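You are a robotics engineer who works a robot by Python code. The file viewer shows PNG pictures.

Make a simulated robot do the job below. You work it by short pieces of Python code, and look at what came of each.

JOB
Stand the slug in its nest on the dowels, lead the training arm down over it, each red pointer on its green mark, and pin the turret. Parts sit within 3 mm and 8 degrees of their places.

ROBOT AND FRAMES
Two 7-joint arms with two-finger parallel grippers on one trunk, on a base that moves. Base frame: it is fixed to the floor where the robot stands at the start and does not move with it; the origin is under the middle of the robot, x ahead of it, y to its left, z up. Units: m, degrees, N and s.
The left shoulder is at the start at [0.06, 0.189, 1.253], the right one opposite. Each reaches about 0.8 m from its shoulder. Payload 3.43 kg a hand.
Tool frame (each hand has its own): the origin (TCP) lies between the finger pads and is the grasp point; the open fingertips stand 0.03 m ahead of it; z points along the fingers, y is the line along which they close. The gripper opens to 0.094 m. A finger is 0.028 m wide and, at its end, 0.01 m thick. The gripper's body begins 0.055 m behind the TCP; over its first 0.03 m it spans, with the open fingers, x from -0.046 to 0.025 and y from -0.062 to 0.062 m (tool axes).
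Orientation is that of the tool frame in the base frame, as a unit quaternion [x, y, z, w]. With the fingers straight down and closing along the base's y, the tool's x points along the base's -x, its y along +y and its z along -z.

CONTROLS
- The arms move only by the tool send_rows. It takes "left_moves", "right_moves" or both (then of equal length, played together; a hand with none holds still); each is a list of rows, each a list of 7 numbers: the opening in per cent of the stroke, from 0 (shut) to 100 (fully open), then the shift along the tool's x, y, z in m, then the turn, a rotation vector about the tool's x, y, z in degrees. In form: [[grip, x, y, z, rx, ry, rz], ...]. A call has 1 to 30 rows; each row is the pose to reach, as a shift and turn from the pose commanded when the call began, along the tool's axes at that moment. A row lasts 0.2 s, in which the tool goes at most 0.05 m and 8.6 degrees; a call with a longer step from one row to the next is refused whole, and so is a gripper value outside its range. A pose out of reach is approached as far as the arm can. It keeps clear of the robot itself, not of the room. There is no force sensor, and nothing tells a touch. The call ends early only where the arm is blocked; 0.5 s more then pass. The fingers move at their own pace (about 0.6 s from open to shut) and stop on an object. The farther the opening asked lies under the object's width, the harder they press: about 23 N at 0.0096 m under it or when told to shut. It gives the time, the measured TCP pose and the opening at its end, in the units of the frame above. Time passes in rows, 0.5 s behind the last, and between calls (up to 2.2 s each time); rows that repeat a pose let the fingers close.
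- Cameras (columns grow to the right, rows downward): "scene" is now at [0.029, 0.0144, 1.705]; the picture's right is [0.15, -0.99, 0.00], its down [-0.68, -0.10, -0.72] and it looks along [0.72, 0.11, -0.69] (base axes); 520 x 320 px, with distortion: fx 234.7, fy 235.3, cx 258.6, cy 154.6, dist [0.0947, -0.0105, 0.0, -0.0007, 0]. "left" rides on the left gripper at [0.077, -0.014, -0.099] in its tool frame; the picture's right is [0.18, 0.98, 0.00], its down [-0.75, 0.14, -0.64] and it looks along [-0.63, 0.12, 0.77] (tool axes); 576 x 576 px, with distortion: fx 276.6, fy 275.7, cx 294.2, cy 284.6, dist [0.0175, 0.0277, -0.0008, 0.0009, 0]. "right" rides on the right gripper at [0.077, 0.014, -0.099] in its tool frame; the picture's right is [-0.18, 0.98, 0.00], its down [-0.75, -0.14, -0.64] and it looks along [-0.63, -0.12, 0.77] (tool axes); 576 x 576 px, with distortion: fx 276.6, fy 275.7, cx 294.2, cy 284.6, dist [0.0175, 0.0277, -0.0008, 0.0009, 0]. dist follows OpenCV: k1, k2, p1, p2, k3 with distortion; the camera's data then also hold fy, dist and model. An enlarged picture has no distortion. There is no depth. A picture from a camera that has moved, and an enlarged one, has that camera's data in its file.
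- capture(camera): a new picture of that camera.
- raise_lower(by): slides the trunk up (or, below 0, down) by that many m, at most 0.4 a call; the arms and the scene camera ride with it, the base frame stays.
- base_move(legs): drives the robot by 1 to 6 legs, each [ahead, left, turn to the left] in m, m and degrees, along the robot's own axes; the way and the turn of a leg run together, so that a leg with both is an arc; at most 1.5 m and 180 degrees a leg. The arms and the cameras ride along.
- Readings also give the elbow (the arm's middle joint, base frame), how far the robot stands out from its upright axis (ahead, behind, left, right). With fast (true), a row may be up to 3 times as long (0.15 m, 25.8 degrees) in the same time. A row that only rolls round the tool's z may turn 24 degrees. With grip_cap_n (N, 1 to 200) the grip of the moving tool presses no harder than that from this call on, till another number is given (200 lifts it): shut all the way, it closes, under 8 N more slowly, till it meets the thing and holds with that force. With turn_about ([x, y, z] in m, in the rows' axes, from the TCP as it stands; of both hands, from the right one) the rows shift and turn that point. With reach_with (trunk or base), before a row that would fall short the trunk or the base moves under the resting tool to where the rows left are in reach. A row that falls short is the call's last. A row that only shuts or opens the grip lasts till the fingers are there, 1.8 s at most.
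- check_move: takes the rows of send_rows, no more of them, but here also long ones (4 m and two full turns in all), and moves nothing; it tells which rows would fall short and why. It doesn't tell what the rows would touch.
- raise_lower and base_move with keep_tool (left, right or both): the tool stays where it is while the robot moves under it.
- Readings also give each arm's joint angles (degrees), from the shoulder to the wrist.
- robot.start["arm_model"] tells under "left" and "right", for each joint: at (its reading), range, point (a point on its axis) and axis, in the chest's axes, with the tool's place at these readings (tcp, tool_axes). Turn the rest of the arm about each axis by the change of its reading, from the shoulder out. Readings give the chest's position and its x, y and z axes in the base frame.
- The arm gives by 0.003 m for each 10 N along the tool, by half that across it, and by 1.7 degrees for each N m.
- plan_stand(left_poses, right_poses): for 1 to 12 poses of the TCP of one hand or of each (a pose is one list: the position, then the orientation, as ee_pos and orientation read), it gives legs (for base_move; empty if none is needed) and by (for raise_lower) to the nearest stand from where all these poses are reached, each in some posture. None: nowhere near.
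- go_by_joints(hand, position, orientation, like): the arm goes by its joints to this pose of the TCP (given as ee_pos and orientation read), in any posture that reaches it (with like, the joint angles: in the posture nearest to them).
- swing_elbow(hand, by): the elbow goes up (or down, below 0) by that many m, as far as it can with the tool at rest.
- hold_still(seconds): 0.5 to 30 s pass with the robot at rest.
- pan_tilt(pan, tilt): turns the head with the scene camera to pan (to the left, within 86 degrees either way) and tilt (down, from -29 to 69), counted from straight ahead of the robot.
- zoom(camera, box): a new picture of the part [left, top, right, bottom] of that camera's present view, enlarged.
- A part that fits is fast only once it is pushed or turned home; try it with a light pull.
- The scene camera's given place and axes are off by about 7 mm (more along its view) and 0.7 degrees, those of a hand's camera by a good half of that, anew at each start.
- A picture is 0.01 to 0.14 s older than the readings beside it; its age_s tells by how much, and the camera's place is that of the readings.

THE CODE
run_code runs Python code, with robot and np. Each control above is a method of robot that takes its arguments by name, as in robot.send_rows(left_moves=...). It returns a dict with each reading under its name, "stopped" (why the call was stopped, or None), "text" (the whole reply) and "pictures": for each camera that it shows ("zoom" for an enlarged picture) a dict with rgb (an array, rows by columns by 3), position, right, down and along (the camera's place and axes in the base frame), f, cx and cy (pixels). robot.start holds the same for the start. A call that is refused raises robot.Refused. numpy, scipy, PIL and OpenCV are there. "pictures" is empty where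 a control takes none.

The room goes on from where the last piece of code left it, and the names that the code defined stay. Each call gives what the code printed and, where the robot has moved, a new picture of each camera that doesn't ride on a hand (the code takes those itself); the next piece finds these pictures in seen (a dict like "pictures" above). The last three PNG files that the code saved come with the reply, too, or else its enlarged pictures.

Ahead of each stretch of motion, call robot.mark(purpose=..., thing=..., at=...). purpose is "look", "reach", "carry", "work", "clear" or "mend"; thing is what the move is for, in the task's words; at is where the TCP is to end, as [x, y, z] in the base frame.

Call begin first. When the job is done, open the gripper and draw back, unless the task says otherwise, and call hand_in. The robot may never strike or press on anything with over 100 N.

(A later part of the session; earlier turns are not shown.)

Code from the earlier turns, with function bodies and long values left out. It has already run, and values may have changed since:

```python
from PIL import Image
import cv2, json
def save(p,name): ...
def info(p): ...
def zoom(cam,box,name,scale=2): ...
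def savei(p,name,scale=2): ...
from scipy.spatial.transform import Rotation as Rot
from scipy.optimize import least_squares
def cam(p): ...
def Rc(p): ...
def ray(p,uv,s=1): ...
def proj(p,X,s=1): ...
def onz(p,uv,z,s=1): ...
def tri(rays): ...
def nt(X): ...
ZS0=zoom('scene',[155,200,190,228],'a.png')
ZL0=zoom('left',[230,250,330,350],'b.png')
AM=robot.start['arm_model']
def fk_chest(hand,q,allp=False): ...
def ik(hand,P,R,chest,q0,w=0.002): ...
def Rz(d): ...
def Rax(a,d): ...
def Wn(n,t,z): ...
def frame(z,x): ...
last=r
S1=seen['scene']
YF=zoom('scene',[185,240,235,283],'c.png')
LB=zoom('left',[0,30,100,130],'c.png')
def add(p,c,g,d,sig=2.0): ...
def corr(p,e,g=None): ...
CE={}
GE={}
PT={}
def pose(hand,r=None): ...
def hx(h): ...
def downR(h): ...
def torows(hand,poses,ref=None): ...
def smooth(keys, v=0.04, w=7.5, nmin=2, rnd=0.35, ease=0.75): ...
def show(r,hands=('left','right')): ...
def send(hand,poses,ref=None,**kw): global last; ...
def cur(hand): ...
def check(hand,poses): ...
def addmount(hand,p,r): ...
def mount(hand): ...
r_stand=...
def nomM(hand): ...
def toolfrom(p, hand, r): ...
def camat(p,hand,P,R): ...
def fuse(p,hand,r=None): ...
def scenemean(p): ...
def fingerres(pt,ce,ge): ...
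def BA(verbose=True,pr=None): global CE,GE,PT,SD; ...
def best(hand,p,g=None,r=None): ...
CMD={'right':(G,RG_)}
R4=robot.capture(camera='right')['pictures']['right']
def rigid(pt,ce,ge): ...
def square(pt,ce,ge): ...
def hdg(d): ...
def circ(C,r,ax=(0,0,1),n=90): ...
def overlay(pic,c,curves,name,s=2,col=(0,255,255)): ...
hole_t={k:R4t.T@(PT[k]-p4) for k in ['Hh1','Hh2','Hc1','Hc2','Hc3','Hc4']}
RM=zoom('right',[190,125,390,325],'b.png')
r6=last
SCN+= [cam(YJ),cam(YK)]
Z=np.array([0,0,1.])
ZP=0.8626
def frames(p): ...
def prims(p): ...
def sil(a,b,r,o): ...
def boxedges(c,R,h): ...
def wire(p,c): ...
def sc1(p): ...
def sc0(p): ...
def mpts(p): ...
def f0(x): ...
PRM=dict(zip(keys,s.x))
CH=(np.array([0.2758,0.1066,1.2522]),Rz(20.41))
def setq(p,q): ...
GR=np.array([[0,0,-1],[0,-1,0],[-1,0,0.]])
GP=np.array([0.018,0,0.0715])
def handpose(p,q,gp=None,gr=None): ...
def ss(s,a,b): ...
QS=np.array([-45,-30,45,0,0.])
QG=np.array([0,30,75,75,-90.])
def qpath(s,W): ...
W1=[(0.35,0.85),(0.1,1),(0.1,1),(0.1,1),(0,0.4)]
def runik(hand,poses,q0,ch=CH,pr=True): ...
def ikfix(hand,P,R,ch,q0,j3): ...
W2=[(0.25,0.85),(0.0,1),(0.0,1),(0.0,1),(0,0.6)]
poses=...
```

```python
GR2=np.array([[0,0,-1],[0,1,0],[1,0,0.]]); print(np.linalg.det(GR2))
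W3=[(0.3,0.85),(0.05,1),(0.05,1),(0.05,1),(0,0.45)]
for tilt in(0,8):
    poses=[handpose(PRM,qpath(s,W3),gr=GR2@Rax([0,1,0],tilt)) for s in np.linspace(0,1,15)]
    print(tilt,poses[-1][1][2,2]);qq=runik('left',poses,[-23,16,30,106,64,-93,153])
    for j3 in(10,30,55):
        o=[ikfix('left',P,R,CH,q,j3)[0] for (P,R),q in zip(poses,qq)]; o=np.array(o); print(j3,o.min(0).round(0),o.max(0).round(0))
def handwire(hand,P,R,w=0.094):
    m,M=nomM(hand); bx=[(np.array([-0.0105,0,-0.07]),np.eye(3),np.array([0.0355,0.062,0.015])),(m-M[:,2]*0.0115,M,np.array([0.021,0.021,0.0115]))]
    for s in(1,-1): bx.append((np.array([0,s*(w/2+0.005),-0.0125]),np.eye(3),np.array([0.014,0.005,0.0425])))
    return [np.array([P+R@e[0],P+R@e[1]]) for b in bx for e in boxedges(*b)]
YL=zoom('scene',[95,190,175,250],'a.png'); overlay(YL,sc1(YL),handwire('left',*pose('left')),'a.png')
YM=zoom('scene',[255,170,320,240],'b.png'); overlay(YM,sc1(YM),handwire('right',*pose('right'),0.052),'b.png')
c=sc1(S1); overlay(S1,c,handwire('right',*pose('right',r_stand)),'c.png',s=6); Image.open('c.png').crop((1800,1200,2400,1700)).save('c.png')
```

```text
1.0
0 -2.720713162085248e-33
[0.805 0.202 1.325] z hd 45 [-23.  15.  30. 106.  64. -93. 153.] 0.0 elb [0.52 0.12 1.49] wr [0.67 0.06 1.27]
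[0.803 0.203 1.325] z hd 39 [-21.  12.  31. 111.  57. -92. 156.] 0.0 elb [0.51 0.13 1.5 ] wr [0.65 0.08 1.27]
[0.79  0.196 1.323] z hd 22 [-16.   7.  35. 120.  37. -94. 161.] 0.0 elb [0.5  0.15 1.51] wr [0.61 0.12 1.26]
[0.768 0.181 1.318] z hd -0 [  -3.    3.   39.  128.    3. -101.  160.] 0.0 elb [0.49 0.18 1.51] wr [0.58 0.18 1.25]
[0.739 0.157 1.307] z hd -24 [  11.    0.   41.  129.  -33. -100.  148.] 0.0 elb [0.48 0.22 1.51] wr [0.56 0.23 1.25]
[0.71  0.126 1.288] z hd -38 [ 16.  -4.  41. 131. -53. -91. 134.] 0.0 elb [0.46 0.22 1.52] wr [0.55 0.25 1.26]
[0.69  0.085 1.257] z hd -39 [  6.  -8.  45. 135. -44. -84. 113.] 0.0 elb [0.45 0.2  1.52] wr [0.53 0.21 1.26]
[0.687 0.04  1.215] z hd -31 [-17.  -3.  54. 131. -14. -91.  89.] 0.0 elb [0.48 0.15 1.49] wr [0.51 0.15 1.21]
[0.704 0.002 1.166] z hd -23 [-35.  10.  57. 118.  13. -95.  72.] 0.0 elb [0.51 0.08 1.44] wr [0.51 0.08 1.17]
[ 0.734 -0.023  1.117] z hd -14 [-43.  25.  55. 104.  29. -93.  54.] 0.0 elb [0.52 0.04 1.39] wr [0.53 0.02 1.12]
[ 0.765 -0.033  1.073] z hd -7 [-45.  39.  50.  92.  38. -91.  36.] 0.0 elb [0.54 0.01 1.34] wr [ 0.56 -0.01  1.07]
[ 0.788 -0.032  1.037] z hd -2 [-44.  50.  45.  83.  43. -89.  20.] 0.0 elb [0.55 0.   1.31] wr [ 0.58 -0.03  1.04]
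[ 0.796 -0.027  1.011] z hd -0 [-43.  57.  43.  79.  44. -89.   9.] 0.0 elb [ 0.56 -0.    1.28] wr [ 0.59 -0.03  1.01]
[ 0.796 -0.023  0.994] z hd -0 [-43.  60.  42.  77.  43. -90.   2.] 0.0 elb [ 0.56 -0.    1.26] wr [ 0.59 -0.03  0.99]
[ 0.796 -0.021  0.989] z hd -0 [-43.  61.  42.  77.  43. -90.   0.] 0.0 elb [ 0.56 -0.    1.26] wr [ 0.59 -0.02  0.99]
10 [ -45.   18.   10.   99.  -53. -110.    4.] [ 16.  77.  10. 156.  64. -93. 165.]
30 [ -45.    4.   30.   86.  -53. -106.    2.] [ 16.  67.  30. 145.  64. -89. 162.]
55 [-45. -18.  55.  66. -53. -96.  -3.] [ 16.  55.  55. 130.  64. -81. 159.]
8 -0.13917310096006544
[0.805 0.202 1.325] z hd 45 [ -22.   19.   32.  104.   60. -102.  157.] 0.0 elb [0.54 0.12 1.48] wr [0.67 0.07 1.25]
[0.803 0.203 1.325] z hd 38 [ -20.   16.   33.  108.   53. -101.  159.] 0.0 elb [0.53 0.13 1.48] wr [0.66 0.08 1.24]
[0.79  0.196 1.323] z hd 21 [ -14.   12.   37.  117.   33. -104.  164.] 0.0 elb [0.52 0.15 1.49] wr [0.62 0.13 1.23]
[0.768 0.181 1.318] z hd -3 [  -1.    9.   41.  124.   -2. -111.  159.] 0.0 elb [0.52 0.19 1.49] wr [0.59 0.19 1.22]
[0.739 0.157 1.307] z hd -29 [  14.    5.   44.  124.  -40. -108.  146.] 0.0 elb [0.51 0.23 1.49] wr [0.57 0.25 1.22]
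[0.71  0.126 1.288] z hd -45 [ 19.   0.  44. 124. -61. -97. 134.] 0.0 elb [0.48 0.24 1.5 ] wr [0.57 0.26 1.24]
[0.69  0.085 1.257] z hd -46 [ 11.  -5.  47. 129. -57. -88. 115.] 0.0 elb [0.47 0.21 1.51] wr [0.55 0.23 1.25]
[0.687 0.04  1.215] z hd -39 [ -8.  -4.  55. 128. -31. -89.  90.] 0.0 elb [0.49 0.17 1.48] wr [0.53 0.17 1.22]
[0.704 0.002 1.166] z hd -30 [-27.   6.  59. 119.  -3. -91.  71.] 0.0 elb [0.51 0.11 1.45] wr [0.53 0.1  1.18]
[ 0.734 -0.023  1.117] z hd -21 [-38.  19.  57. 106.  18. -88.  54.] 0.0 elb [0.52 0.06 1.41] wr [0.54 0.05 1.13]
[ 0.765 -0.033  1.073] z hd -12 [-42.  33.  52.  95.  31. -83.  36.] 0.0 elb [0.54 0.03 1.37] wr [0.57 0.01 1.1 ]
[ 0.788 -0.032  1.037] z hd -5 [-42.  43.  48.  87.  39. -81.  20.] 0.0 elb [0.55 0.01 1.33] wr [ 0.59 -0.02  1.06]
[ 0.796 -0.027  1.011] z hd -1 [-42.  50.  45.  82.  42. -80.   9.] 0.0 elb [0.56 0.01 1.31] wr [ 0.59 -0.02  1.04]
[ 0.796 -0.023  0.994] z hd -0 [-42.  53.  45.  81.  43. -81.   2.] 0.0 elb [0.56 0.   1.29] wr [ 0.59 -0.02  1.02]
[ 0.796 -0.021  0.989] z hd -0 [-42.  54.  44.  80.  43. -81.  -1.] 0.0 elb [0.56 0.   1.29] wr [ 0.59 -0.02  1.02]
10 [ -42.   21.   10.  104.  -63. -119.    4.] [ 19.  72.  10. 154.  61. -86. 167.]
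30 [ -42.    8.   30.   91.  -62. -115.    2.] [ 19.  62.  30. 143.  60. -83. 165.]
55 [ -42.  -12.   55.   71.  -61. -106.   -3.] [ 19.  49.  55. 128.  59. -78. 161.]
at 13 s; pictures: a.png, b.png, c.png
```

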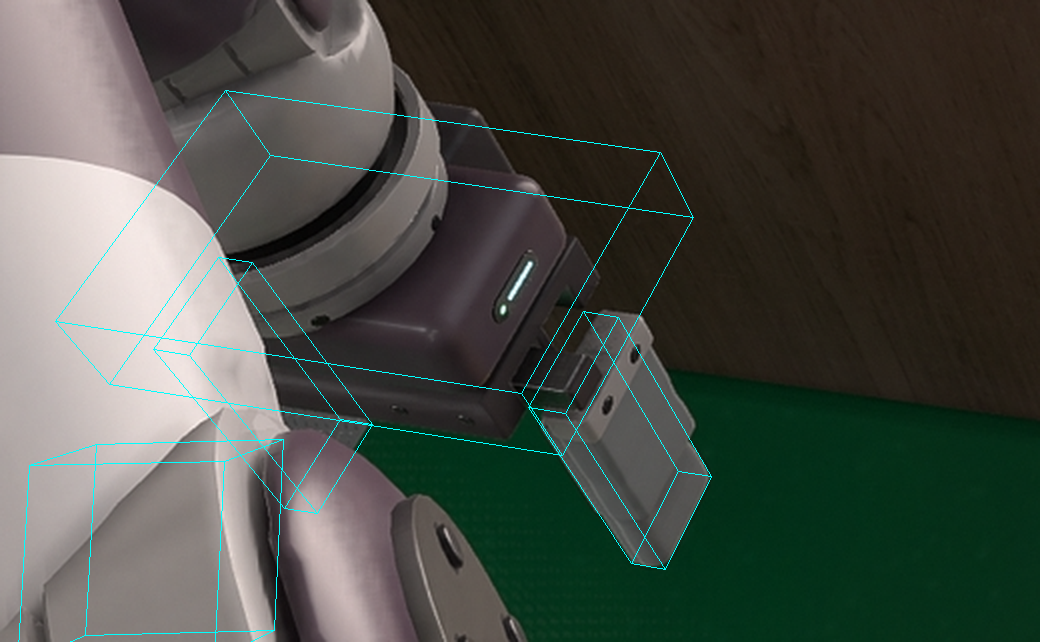

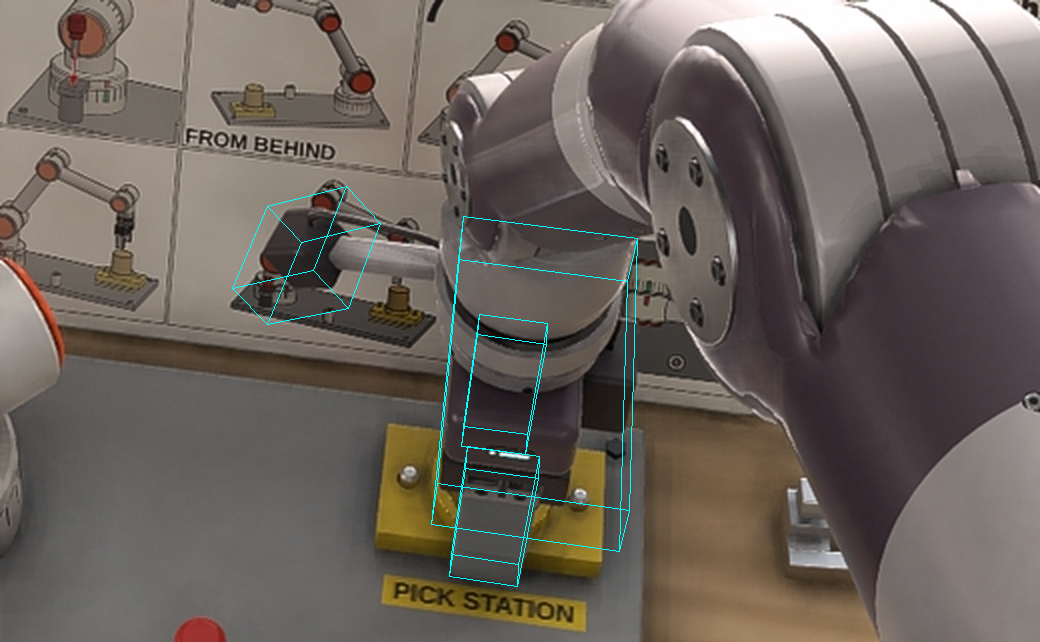

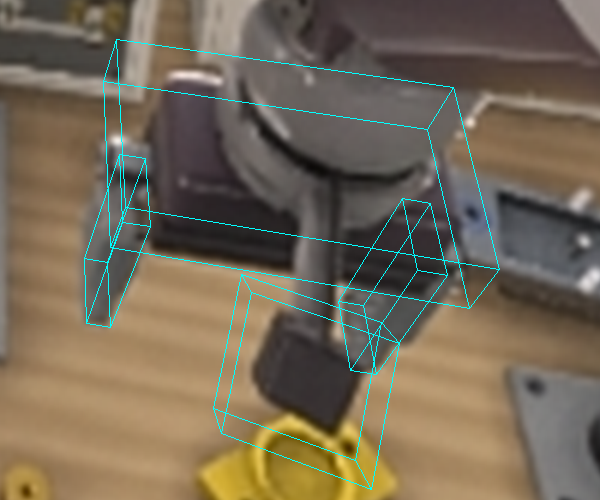

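```python
def tiltR(hcam,tilt):
    # tool x toward heading hcam, then fingers leaned away from the camera side by tilt
    return downR(hcam)@Rax([0,1,0],-tilt)
PK=Wn(0.66,-0.24,1.17); RP=tiltR(245,38); print(RP[:,2])
c=corr(camat(R4,'right',PK,RP),CE['right']); print(nt(c['position']))
tg=[Wn(0.795,-0.018,1.08),Wn(0.797,-0.018,1.01),Wn(0.795,0.135,1.125),Wn(0.795,0.22,0.98),Wn(0.711,0.22,0.9),Wn(0.813,-0.017,0.9)]
print(proj(c,tg).round(0))
ref=CMD['right']
up=ref[0]+[0,0,0.05]
ps=[(ref[0]+[0,0,0.0005],ref[1],72)]+smooth([(ref[0],ref[1],72),(up,ref[1],75),(Wn(0.765,-0.1,1.06),tiltR(150,5),90),(PK,RP,100)],v=0.042,w=8.2,rnd=0.5)
print(len(ps)); _=runik('right',[p[:2] for p in ps[::2]+ps[-1:]],last['right_joint angles'])
check('right',ps)
```

```text
[ 0.2602  0.558  -0.788 ]
[ 0.5642 -0.3143  1.2002]
[[356. 248.]
 [347. 203.]
 [422. 284.]
 [429. 214.]
 [466. 150.]
 [329. 144.]]
22
[ 0.813 -0.018  0.895] z hd 67 [-20.  67.  13.  66.   0.  33. 109.] 0.0 elb [ 0.64 -0.08  1.31] wr [ 0.81 -0.02  1.1 ]
[ 0.813 -0.019  0.934] z hd 67 [-20.  61.  13.  70.   0.  35. 109.] 0.0 elb [ 0.64 -0.08  1.34] wr [ 0.81 -0.02  1.14]
[ 0.796 -0.046  0.985] z hd -59 [-18.  50.  15.  81.  -3.  34.  97.] 0.0 elb [ 0.62 -0.1   1.39] wr [ 0.79 -0.04  1.19]
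[ 0.778 -0.078  1.028] z hd -55 [-16.  39.  16.  91.  -6.  33.  82.] 0.0 elb [ 0.6  -0.12  1.44] wr [ 0.77 -0.07  1.23]
[ 0.76  -0.106  1.061] z hd -34 [-13.  30.  17. 100. -10.  29.  67.] 0.0 elb [ 0.57 -0.13  1.47] wr [ 0.74 -0.09  1.26]
[ 0.743 -0.13   1.083] z hd -8 [-10.  21.  19. 110. -12.  19.  52.] 0.0 elb [ 0.54 -0.15  1.5 ] wr [ 0.7  -0.12  1.28]
[ 0.726 -0.152  1.101] z hd 5 [ -5.  13.  22. 118.   2.  10.  20.] 0.0 elb [ 0.51 -0.17  1.52] wr [ 0.66 -0.16  1.3 ]
[ 0.71  -0.174  1.118] z hd 16 [  3. -13.  52. 105.  31.  15. -30.] 0.0 elb [ 0.45 -0.19  1.51] wr [ 0.63 -0.2   1.31]
[ 0.693 -0.196  1.135] z hd 26 [ 12. -17.  51. 111.  57.  21. -77.] 0.0 elb [ 0.42 -0.2   1.52] wr [ 0.6  -0.24  1.31]
[ 0.677 -0.218  1.153] z hd 35 [  23.  -17.   48.  114.   62.   33. -105.] 0.0 elb [ 0.41 -0.21  1.52] wr [ 0.58 -0.28  1.32]
[ 0.662 -0.237  1.168] z hd 43 [  33.  -17.   48.  112.   58.   44. -121.] 0.0 elb [ 0.41 -0.22  1.52] wr [ 0.57 -0.32  1.33]
[ 0.66 -0.24  1.17] z hd 44 [  34.  -17.   48.  111.   57.   46. -123.] 0.0 elb [ 0.41 -0.22  1.52] wr [ 0.57 -0.33  1.33]
every row is in reach
at 13 s; pictures: scene
```

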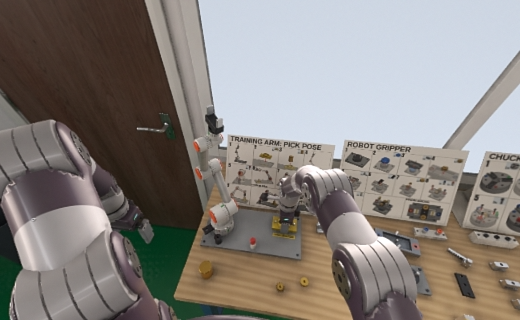

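```python
for PK,RP in((Wn(0.69,-0.25,1.17),tiltR(95,-65)),(Wn(0.70,-0.23,1.13),tiltR(90,-70))):
    print(RP[:,2])
    c=corr(camat(R4,'right',PK,RP),CE['right']); print(nt(c['position']))
    print(proj(c,tg).round(0).tolist())
    ps=[(ref[0]+[0,0,0.0005],ref[1],72)]+smooth([(ref[0],ref[1],72),(up,ref[1],75),(PK,RP,100)],v=0.042,w=8.2,rnd=0.5)
    print(len(ps)); _=runik('right',[p[:2] for p in ps[::2]+ps[-1:]],last['right_joint angles'])
    check('right',ps)
```

```text
[-0.079   0.9029 -0.4226]
[ 0.6891 -0.3084  1.2805]
[[323.0, 105.0], [328.0, 157.0], [270.0, -12.0], [275.0, 87.0], [247.0, 144.0], [340.0, 207.0]]
13
[ 0.813 -0.018  0.895] z hd 67 [-20.  67.  13.  66.   0.  33. 109.] 0.0 elb [ 0.64 -0.08  1.31] wr [ 0.81 -0.02  1.1 ]
[ 0.812 -0.019  0.934] z hd 67 [-20.  61.  13.  70.   0.  35. 109.] 0.0 elb [ 0.64 -0.08  1.34] wr [ 0.81 -0.02  1.14]
[ 0.789 -0.064  0.99 ] z hd 80 [-10.  42.  23.  84.  27.  29.  79.] 0.0 elb [ 0.62 -0.14  1.4 ] wr [ 0.78 -0.11  1.19]
[ 0.76  -0.117  1.041] z hd 79 [ 4. 27. 34. 90. 51. 37. 48.] 0.0 elb [ 0.58 -0.2   1.44] wr [ 0.74 -0.21  1.22]
[ 0.732 -0.17   1.093] z hd 77 [19. 20. 36. 95. 57. 53. 34.] 0.0 elb [ 0.55 -0.25  1.46] wr [ 0.7  -0.31  1.24]
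[ 0.704 -0.223  1.144] z hd 75 [ 30.  37. -12. 132.  65.  54.  22.] 39.8 elb [ 0.52 -0.28  1.51] wr [ 0.64 -0.35  1.27]
[ 0.69 -0.25  1.17] z hd 74 [ 35.  32. -12. 136.  65.  54.  23.] 67.2 elb [ 0.49 -0.28  1.52] wr [ 0.61 -0.37  1.29]
[ 0.69 -0.25  1.17] z hd 74 [ 35.  32. -12. 136.  65.  54.  23.] 67.2 elb [ 0.49 -0.28  1.52] wr [ 0.61 -0.37  1.29]
right hand would fall short: row 10, 11, 12, 13 (row 10: joint 6 at its end (1 is at the shoulder); short by 0.024 m and 5.0 degrees; another posture of the arm reaches the last pose; with reach_with the robot looks for a place from which the rows are in reach)
[ 0.      0.9397 -0.342 ]
[ 0.6908 -0.2969  1.2351]
[[300.0, 106.0], [311.0, 165.0], [237.0, -1.0], [252.0, 107.0], [226.0, 166.0], [328.0, 220.0]]
14
[ 0.813 -0.018  0.895] z hd 67 [-20.  67.  13.  66.   0.  33. 109.] 0.0 elb [ 0.64 -0.08  1.31] wr [ 0.81 -0.02  1.1 ]
[ 0.813 -0.019  0.932] z hd 67 [-20.  61.  13.  70.   0.  35. 109.] 0.0 elb [ 0.64 -0.08  1.34] wr [ 0.81 -0.02  1.14]
[ 0.793 -0.055  0.977] z hd 77 [-11.  45.  23.  82.  25.  28.  82.] 0.0 elb [ 0.62 -0.13  1.39] wr [ 0.78 -0.1   1.18]
[ 0.77  -0.099  1.015] z hd 76 [ 1. 29. 38. 85. 54. 33. 49.] 0.0 elb [ 0.59 -0.19  1.42] wr [ 0.75 -0.19  1.2 ]
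[ 0.747 -0.142  1.054] z hd 74 [14. 22. 43. 89. 65. 47. 32.] 0.0 elb [ 0.57 -0.24  1.44] wr [ 0.71 -0.27  1.21]
[ 0.723 -0.186  1.092] z hd 72 [ 25.  47. -12. 129.  73.  54.  15.] 16.0 elb [ 0.57 -0.29  1.47] wr [ 0.67 -0.33  1.22]
[ 0.703 -0.225  1.125] z hd 69 [ 32.  41. -12. 136.  75.  54.  15.] 56.9 elb [ 0.53 -0.3   1.5 ] wr [ 0.62 -0.35  1.25]
[ 0.7  -0.23  1.13] z hd 69 [ 33.  40. -12. 136.  75.  54.  15.] 62.8 elb [ 0.53 -0.3   1.5 ] wr [ 0.62 -0.36  1.25]
right hand would fall short: row 11, 12, 13, 14 (row 11: joint 6 at its end (1 is at the shoulder); short by 0.025 m and 6.0 degrees; another posture of the arm reaches the last pose; with reach_with the robot looks for a place from which the rows are in reach)
at 13 s; pictures: scene
```

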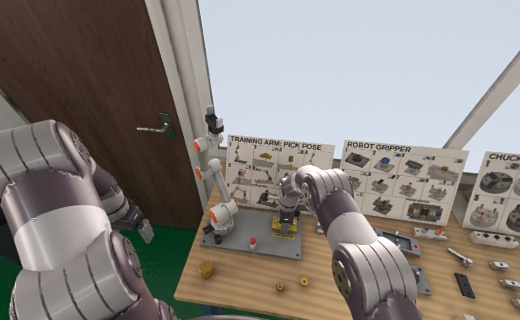

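```python
PK,RP=Wn(0.70,-0.225,1.15),tiltR(105,-40)
c=corr(camat(R4,'right',PK,RP),CE['right']); print(nt(c['position']),proj(c,tg).round(0).tolist())
ps=[(ref[0],ref[1],72)]+smooth([(ref[0],ref[1],72),(up,ref[1],75),(PK,RP,100)],v=0.045,w=8.2,rnd=0.5)
_=runik('right',[p[:2] for p in ps[::2]+ps[-1:]],last['right_joint angles'])
t=robot.check_move(right_moves=torows('right',ps,ref))['text']; print(t)
if 'every row' in t:
    robot.mark(purpose='clear',thing='nest',at=PK.tolist())
    send('right',ps,ref); CMD['right']=(PK,RP)
    R7=robot.capture(camera='right')['pictures']['right']; savei(R7,'a.png'); r7=last
    YN=zoom('scene',[258,207,308,244],'b.png'); SCN.append(cam(YN))
```

```text
[ 0.7141 -0.2309  1.274 ] [[374.0, -82.0], [360.0, 30.0], [328.0, -1380.0], [299.0, -245.0], [241.0, -59.0], [361.0, 104.0]]
[ 0.813 -0.018  0.895] z hd 67 [-20.  67.  13.  66.   0.  33. 109.] 0.0 elb [ 0.65 -0.08  1.31] wr [ 0.81 -0.02  1.1 ]
[ 0.812 -0.019  0.934] z hd 67 [-20.  61.  13.  70.   0.  35. 109.] 0.0 elb [ 0.64 -0.08  1.34] wr [ 0.81 -0.02  1.14]
[ 0.787 -0.065  0.991] z hd 86 [-11.  44.  19.  85.  18.  30.  87.] 0.0 elb [ 0.62 -0.13  1.41] wr [ 0.79 -0.1   1.19]
[ 0.758 -0.118  1.044] z hd 85 [ 0. 30. 25. 94. 36. 35. 62.] 0.0 elb [ 0.58 -0.19  1.45] wr [ 0.75 -0.19  1.24]
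[ 0.729 -0.172  1.097] z hd 85 [14. 22. 26. 99. 42. 47. 47.] 0.0 elb [ 0.55 -0.23  1.48] wr [ 0.72 -0.27  1.28]
[ 0.704 -0.218  1.143] z hd 84 [ 25.  36. -12. 124.  45.  54.  37.] 10.0 elb [ 0.52 -0.26  1.51] wr [ 0.68 -0.34  1.3 ]
[ 0.7   -0.225  1.15 ] z hd 84 [ 26.  34. -12. 125.  46.  54.  36.] 15.2 elb [ 0.52 -0.27  1.52] wr [ 0.67 -0.34  1.31]
right hand would fall short: row 11, 12 (row 11: joint 6 at its end (1 is at the shoulder); short by 0.018 m and 2.0 degrees; another posture of the arm reaches the last pose; with reach_with the robot looks for a place from which the rows are in reach)
at 13 s; pictures: scene
```

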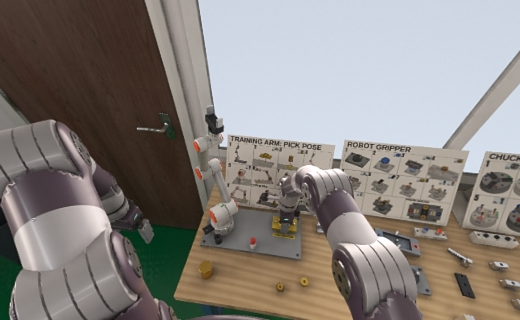

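```python
from matplotlib.path import Path as MPath
```

```text
Traceback (most recent call last):
  File "code37", line 2, in <module>
    from matplotlib.path import Path as MPath
ModuleNotFoundError: No module named 'matplotlib'
at 13 s; pictures: none, as the robot has not moved
```

```python
free=np.array([(15,15),(561,15),(561,300),(530,290),(450,215),(400,188),(375,195),(375,260),(400,315),(210,335),(225,275),(198,228),(175,235),(120,300),(70,360),(15,420)],np.float32)
def vis(c,X):
    Xc=(np.array(X)-c['position'])@Rc(c)
    if Xc[2]<0.05: return False
    return cv2.pointPolygonTest(free,tuple(map(float,proj(c,X)[0])),True)>4
rng=np.random.default_rng(0); cand=[]
rg=np.array(AM['right']['range'])
for i in range(6000):
    rv=rng.normal(size=3); ang=rng.uniform(40,105); RP=Rax(rv,ang)@ref[1]
    if RP[2,2]>-0.15: continue
    PK=Wn(rng.uniform(0.62,0.76),rng.uniform(-0.28,-0.2),rng.uniform(1.02,1.22))
    c=corr(camat(R4,'right',PK,RP),CE['right']); sc=sum(w*vis(c,X) for w,X in zip([2,2,1,1,1,1],tg))
    if sc>=6: cand.append((sc-ang/25,sc,ang,PK,RP))
cand.sort(key=lambda x:-x[0]); print(len(cand)); good=[]
for cd in cand[:40]:
    ps=smooth([(up,ref[1],75),(cd[3],cd[4],100)],v=0.07,w=14); q=np.array(last['right_joint angles']); m=99;em=0
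    for P,R,_ in ps:
        q,e=ik('right',P,R,CH,q,w=0.01); m=min(m,np.min(np.minimum(q-rg[:,0],rg[:,1]-q))); em=max(em,e)
    if m>6 and em<0.5: good.append(cd); print(cd[1],round(cd[2]),nt(cd[3]).round(2),nt(cd[4][:,2]).round(2),nt(cd[4][:,0]).round(2),q.round(0),round(m))
```

```text
377
at 13 s; pictures: none, as the robot has not moved
```

```python
PK,RP=Wn(0.67,-0.235,1.06),downR(165)
ps=[(ref[0],ref[1],72)]+smooth([(ref[0],ref[1],72),(up,ref[1],75),(PK,RP,100)],v=0.045,w=8.2,rnd=0.5)
t=robot.check_move(right_moves=torows('right',ps,ref))['text']; print(t)
if 'every row' in t:
    robot.mark(purpose='clear',thing='nest',at=PK.tolist())
    send('right',ps,ref); CMD['right']=(PK,RP)
    YN=zoom('scene',[258,207,308,244],'b.png'); SCN.append(cam(YN))
    YO=zoom('scene',[222,165,290,210],'a.png')
```

```text
every row is in reach
t 16.4 stopped None chest [0.2746, 0.1061, 1.2501]
right [0.7098, 0.0112, 1.0619] [ 0.6696 -0.2358  1.0619] [0.128, 0.992, -0.002, 0.0] w 0.0935 [9.2, 16.9, 24.0, 115.0, -0.6, 23.9, 26.4]
rows 11 err mm [-0.1 -0.8  1.9] deg [-0.23  0.03  0.3 ]
["right joints allow a turn about the tool's z of: [140.0, -190.0]"]
at 16 s; pictures: scene, b.png, a.png
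```

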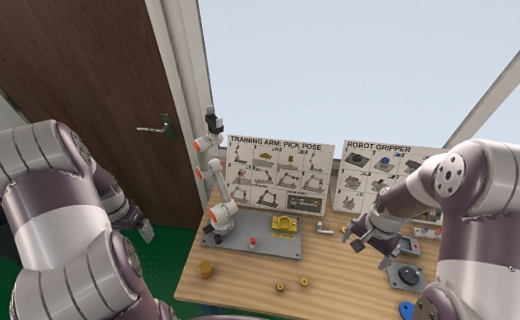

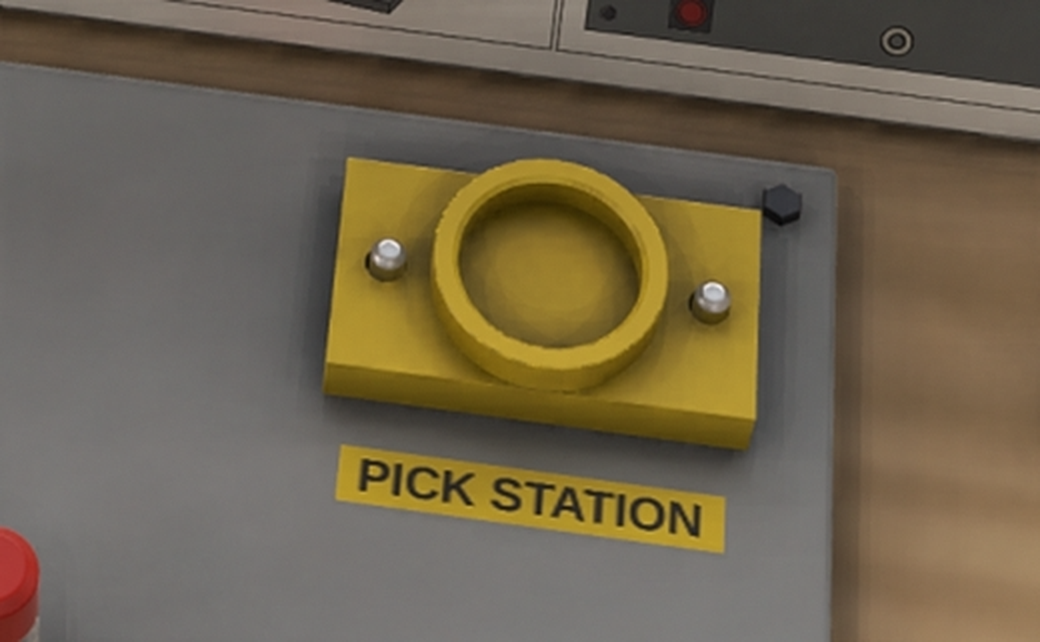

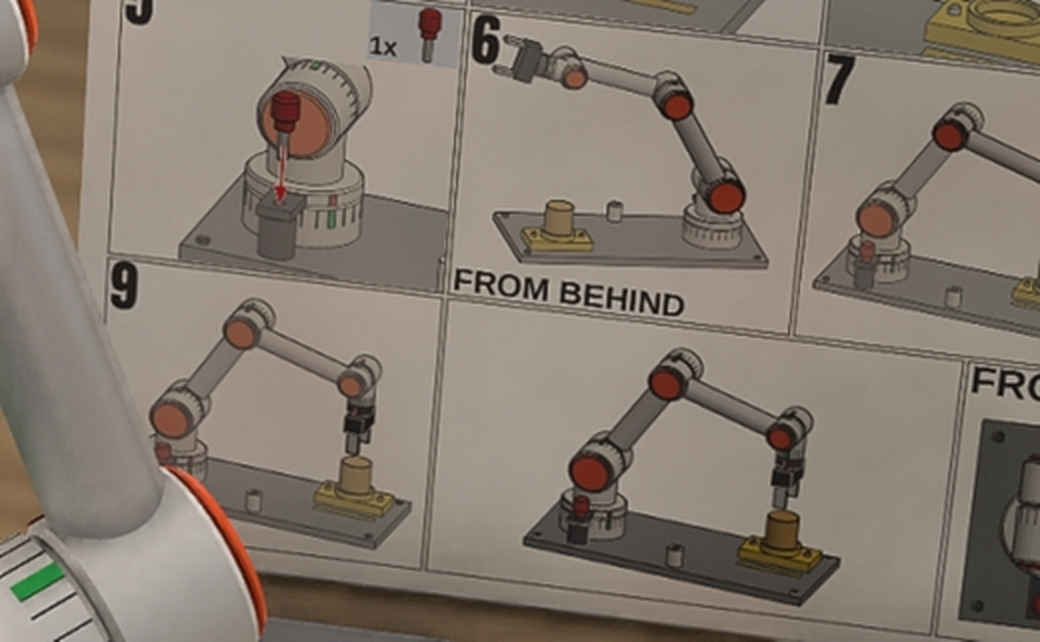

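```python
def edgefit(views,curvefn,x0,rng_px=12,iters=4,sig0=None,s=2,show=False):
    # curvefn(x,cam) -> (N,3) points and (N,3) tangents ; snaps to the strongest colour edge along the normal
    from scipy.ndimage import gaussian_filter, map_coordinates
    ims=[gaussian_filter(np.asarray(p['rgb']).astype(float),(0.8,0.8,0)) for p,c in views]; x=np.array(x0,float); xi=x.copy()
    for it in range(iters):
        R_=max(2.5,rng_px/(1.7**it)); data=[]
        for (p,c),im in zip(views,ims):
            X,T,ok=curvefn(x,c); uv=proj(c,X); t=proj(c,X+T*1e-4)-uv; t/=np.linalg.norm(t,axis=1)[:,None]+1e-12; n=np.c_[-t[:,1],t[:,0]]
            ds=np.arange(-R_,R_+.01,0.25); pp=uv[:,None,:]+ds[None,:,None]*n[:,None,:]
            ok=ok&(pp[...,0].min(1)>2)&(pp[...,1].min(1)>2)&(pp[...,0].max(1)<im.shape[1]-3)&(pp[...,1].max(1)<im.shape[0]-3)
            prof=np.stack([map_coordinates(im[...,k],[pp[...,1],pp[...,0]],order=1) for k in range(3)],-1)
            g=np.linalg.norm(np.gradient(prof,0.25,axis=1),axis=-1); j=(g*np.exp(-0.5*(ds/R_)**2)).argmax(1); ok=ok&(g[np.arange(len(j)),j]>3)&(j>0)&(j<len(ds)-1)
            data.append((c,uv+ds[j][:,None]*n,n,ok))
        def f(x):
            r=[np.einsum('ij,ij->i',proj(c,curvefn(x,c)[0])-m,n)[ok] for c,m,n,ok in data]
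            if sig0 is not None: r.append((x-xi)/np.array(sig0))
            return np.concatenate(r)
        so=least_squares(f,x,x_scale='jac',loss='cauchy',f_scale=0.8); x=so.x
    print('n',len(so.fun),'med',np.median(np.abs(so.fun)).round(2)); return x
def cylcurves(a,b,r,c,top=True,bot=True,n=60,ch=0.0):
    o=np.array(c['position']); d=(b-a)/np.linalg.norm(b-a); X=[];T=[];K=[]
    e1=np.cross(d,[0.3,0.5,0.81]);e1/=np.linalg.norm(e1);e2=np.cross(d,e1); t=np.linspace(0,2*np.pi,n,endpoint=False); N=np.outer(np.cos(t),e1)+np.outer(np.sin(t),e2); TT=np.cross(d,N)
    for C_,sg,use in((a,-1,bot),(b,1,top)):
        if not use: continue
        P=C_+r*N-sg*d*ch; face=((o-C_)@d*sg>0); side=np.einsum('ij,ij->i',o-P,N)>0
        X.append(P);T.append(TT);K.append(side!=face)
    for p,q in sil(a,b,r,o):
        tt=np.linspace(0.15,0.85,n//3); X.append(p+np.outer(tt,q-p));T.append(np.tile(d,(len(tt),1)));K.append(np.ones(len(tt),bool))
    return np.vstack(X),np.vstack(T),np.concatenate(K)
vw=[(ZL0,corr(fuse(ZL0,'left',robot.start),CE['left'],GE['L0'])),(LB,corr(fuse(LB,'left',r_stand),CE['left'],GE['L1'])),(YF,sc1(YF)),(ZS0,sc0(ZS0))]
xs=edgefit(vw,lambda x,c:cylcurves(np.r_[x[:2],x[2]],np.r_[x[:2],x[3]],x[4],c,ch=0.0008),[0.487,0.4261,0.8505,0.8993,0.019]); print(xs)
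def cylwire(a,b,r,c): return [circ(a,r,b-a),circ(b,r,b-a)]+[np.array(x) for x in sil(a,b,r,np.array(c['position']))]
overlay(ZL0,vw[0][1],cylwire(np.r_[xs[:2],xs[2]],np.r_[xs[:2],xs[3]],xs[4],vw[0][1]),'a.png')
dc=(PT['d1']+PT['d2'])/2; NC=np.r_[dc[:2],ZP]
overlay(YN,sc1(YN),[circ(NC+Z*0.026,0.026),circ(NC+Z*0.026,0.0215),circ(NC+Z*0.0245,0.02),circ(NC+Z*0.014,0.02),circ(NC+Z*0.014,0.026),[PT['d1']],[PT['d2']]],'b.png')
P6,R6=toolfrom(RM,'right',r6); c=corr(camat(RM,'right',P6,R6),CE['right']); n6=P6+R6@(hole_t['Hh1']+hole_t['Hh2'])/2; print(n6,NC)
overlay(RM,c,[circ(n6+Z*0.012,0.026),circ(n6+Z*0.012,0.0215),circ(n6+Z*0.0105,0.02),circ(n6,0.02),circ(n6,0.026)],'c.png')
```

```text
n 379 med 0.49
[0.4873 0.4263 0.8499 0.8998 0.0198]
[0.7688 0.2669 0.8763] [0.7688 0.2661 0.8626]
at 16 s; pictures: a.png, b.png, c.png
```

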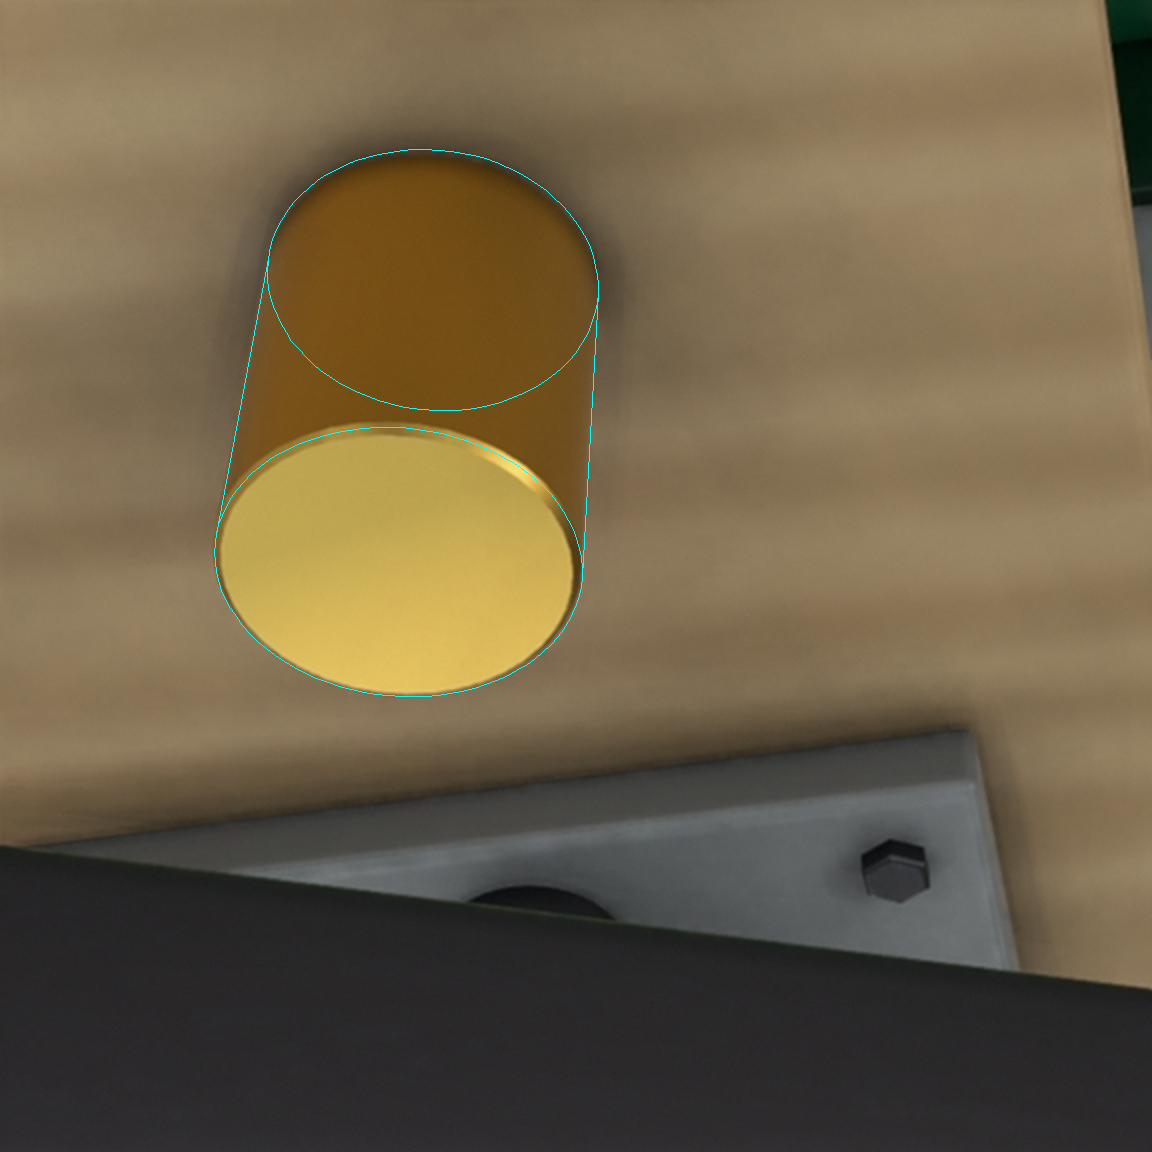

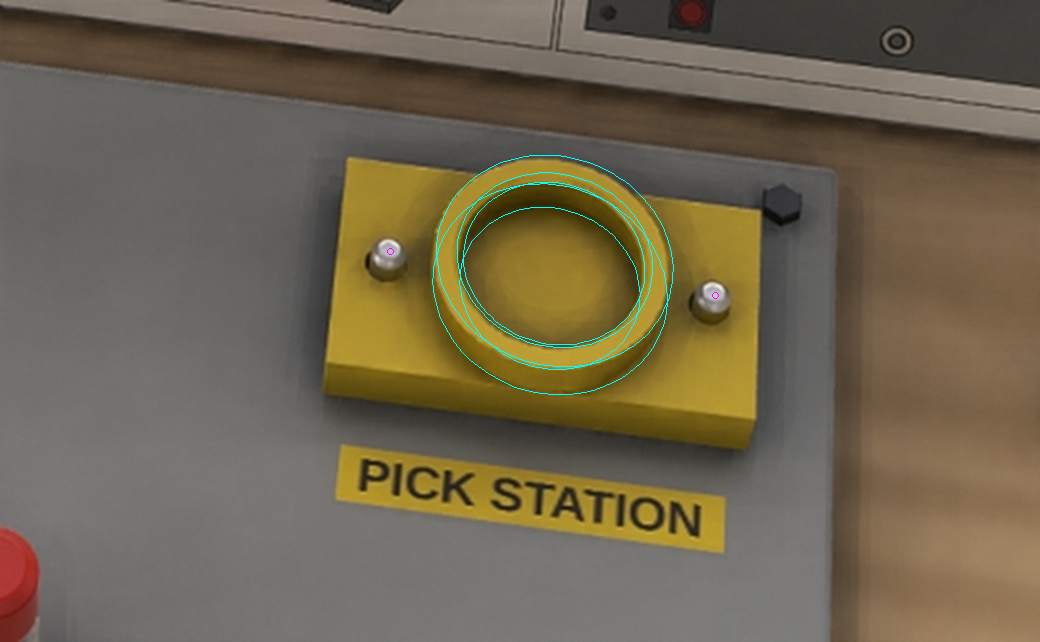

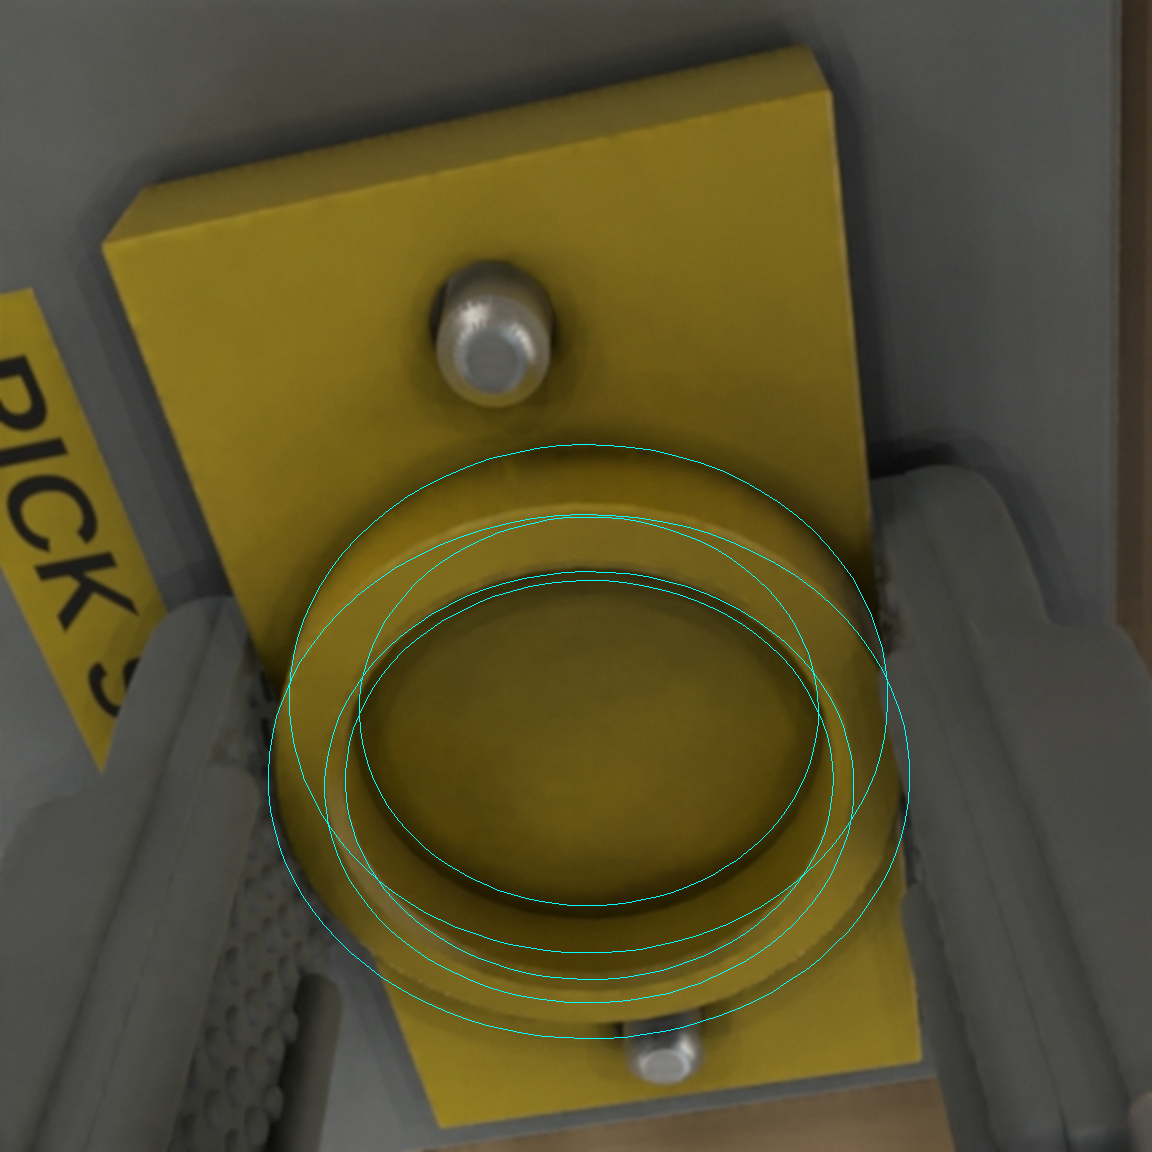

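```python
Lp=robot.capture(camera='left')['pictures']['left']
ref=toolfrom(Lp,'left',last); print(ref[0]); ref=((2*ref[0]+np.array([0.4259,0.6235,1.0541]))/3,ref[1])
G=np.array([xs[0],xs[1],0.896]); RGs=downR(220)
ps=smooth([(*ref,100),(G+[0,0,0.085],RGs,80),(G,RGs,68)],v=0.04,rnd=0.45)
print(np.array([nt(p[0]) for p in ps]))
ps+=[(G,RGs,0)]
t=robot.check_move(left_moves=torows('left',ps,ref))['text']; print(t)
if 'every row' in t:
    robot.mark(purpose='reach',thing='slug',at=G.tolist())
    send('left',ps,ref); CMD['left']=(G,RGs)
    L8=robot.capture(camera='left')['pictures']['left']; savei(L8,'a.png'); r8=last
```

```text
[0.426  0.6238 1.0543]
[[0.6154 0.4282 1.0511]
 [0.614  0.4013 1.0415]
 [0.6121 0.3655 1.0288]
 [0.6102 0.3297 1.0161]
 [0.6083 0.2939 1.0034]
 [0.6064 0.2586 0.9903]
 [0.6052 0.236  0.9683]
 [0.6049 0.2308 0.9339]
 [0.6049 0.2308 0.9055]
 [0.6049 0.2308 0.896 ]]
every row is in reach
t 19.6 stopped None chest [0.2754, 0.1053, 1.2527]
left [0.4858, 0.4247, 0.8957] [0.603  0.2298 0.8957] [-0.342, 0.94, 0.002, 0.001] w 0.0394 [8.3, 35.4, 45.1, 107.4, 0.6, -8.2, 10.6]
rows 11 err mm [-1.5 -1.6 -0.3] deg [ 0.25 -0.03 -0.01]
["left joints allow a turn about the tool's z of: [180.0, -320.0]"]
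at 20 s; pictures: scene, a.png
```

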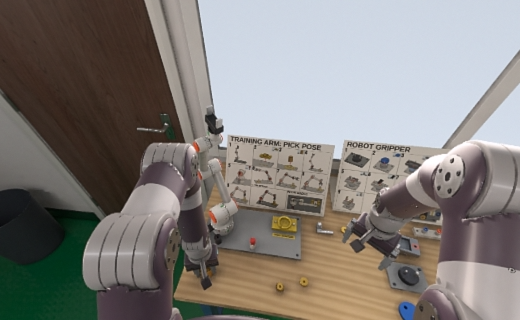

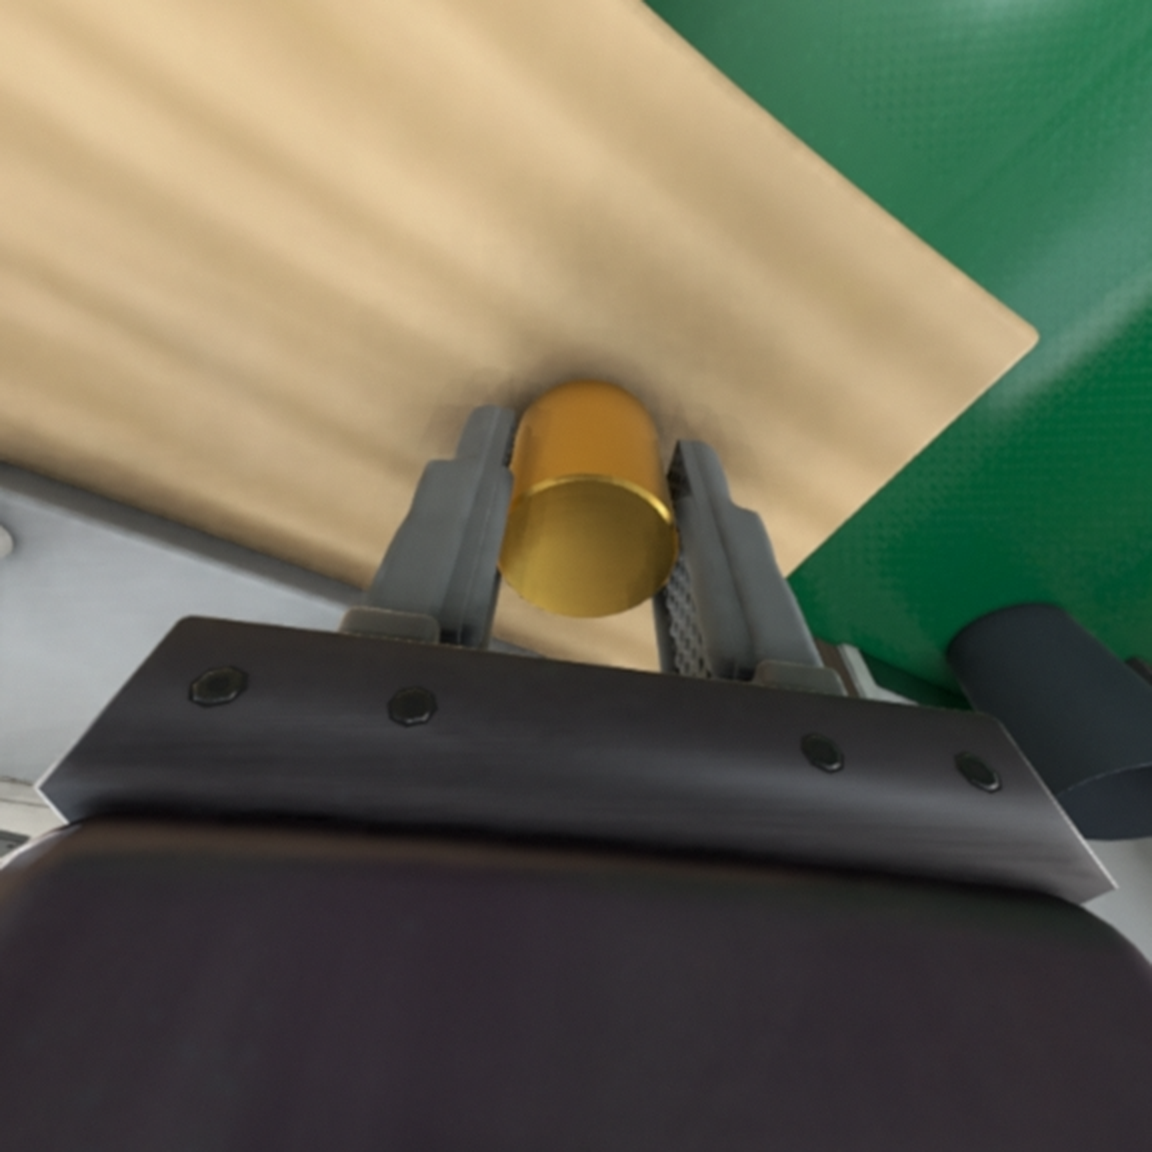

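```python
ref=toolfrom(L8,'left',last); print(ref[0],CMD['left'][0]); ref=((2*ref[0]+CMD['left'][0])/3,ref[1])
H=np.r_[NC[:2],0.946]; RH=downR(275)
ps=smooth([(*ref,0),(ref[0]+[0,0,0.085],downR(225),0),(Wn(0.70,0.06,0.99),downR(252),0),(H+[0,0,0.035]+Wn(-0.01,0.006,0),downR(272),0),(H,RH,0)],v=0.04,rnd=0.5)
print(np.array([nt(p[0]) for p in ps]))
t=robot.check_move(left_moves=torows('left',ps,ref))['text']; print(t)
if 'every row' in t:
    robot.mark(purpose='carry',thing='slug',at=[float(NC[0]),float(NC[1]),0.922])
    send('left',ps,ref); CMD['left']=(H,RH)
    L9=robot.capture(camera='left')['pictures']['left']; savei(L9,'a.png'); r9=last
    LE=zoom('left',[195,105,405,315],'b.png'); YP=zoom('scene',[258,200,312,242],'c.png'); SCN.append(cam(YP))
```

```text
[0.4868 0.4245 0.8958] [0.4873 0.4263 0.896 ]
[[ 0.6042  0.2298  0.9051]
 [ 0.6042  0.2298  0.9329]
 [ 0.607   0.2247  0.9642]
 [ 0.6177  0.2059  0.9805]
 [ 0.635   0.1752  0.9838]
 [ 0.6531  0.1431  0.9855]
 [ 0.6713  0.111   0.9872]
 [ 0.6916  0.0809  0.9882]
 [ 0.7155  0.0541  0.9878]
 [ 0.743   0.0307  0.9862]
 [ 0.7731  0.0096  0.9836]
 [ 0.8009 -0.0094  0.9769]
 [ 0.8109 -0.0157  0.9547]
 [ 0.8133 -0.0172  0.946 ]]
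every row is in reach
t 22.9 stopped None chest [0.2774, 0.106, 1.2518]
left [0.7717, 0.265, 0.945] [ 0.8157 -0.0192  0.945 ] [0.736, -0.677, -0.001, 0.0] w 0.0394 [-24.7, 62.7, 11.4, 65.3, -0.1, 40.7, 99.2]
rows 14 err mm [ 2.9 -1.1 -1. ] deg [ 0.08  0.08 -0.22]
["left joints allow a turn about the tool's z of: [270.0, -70.0]"]
at 23 s; pictures: scene, a.png, b.png, c.png
```

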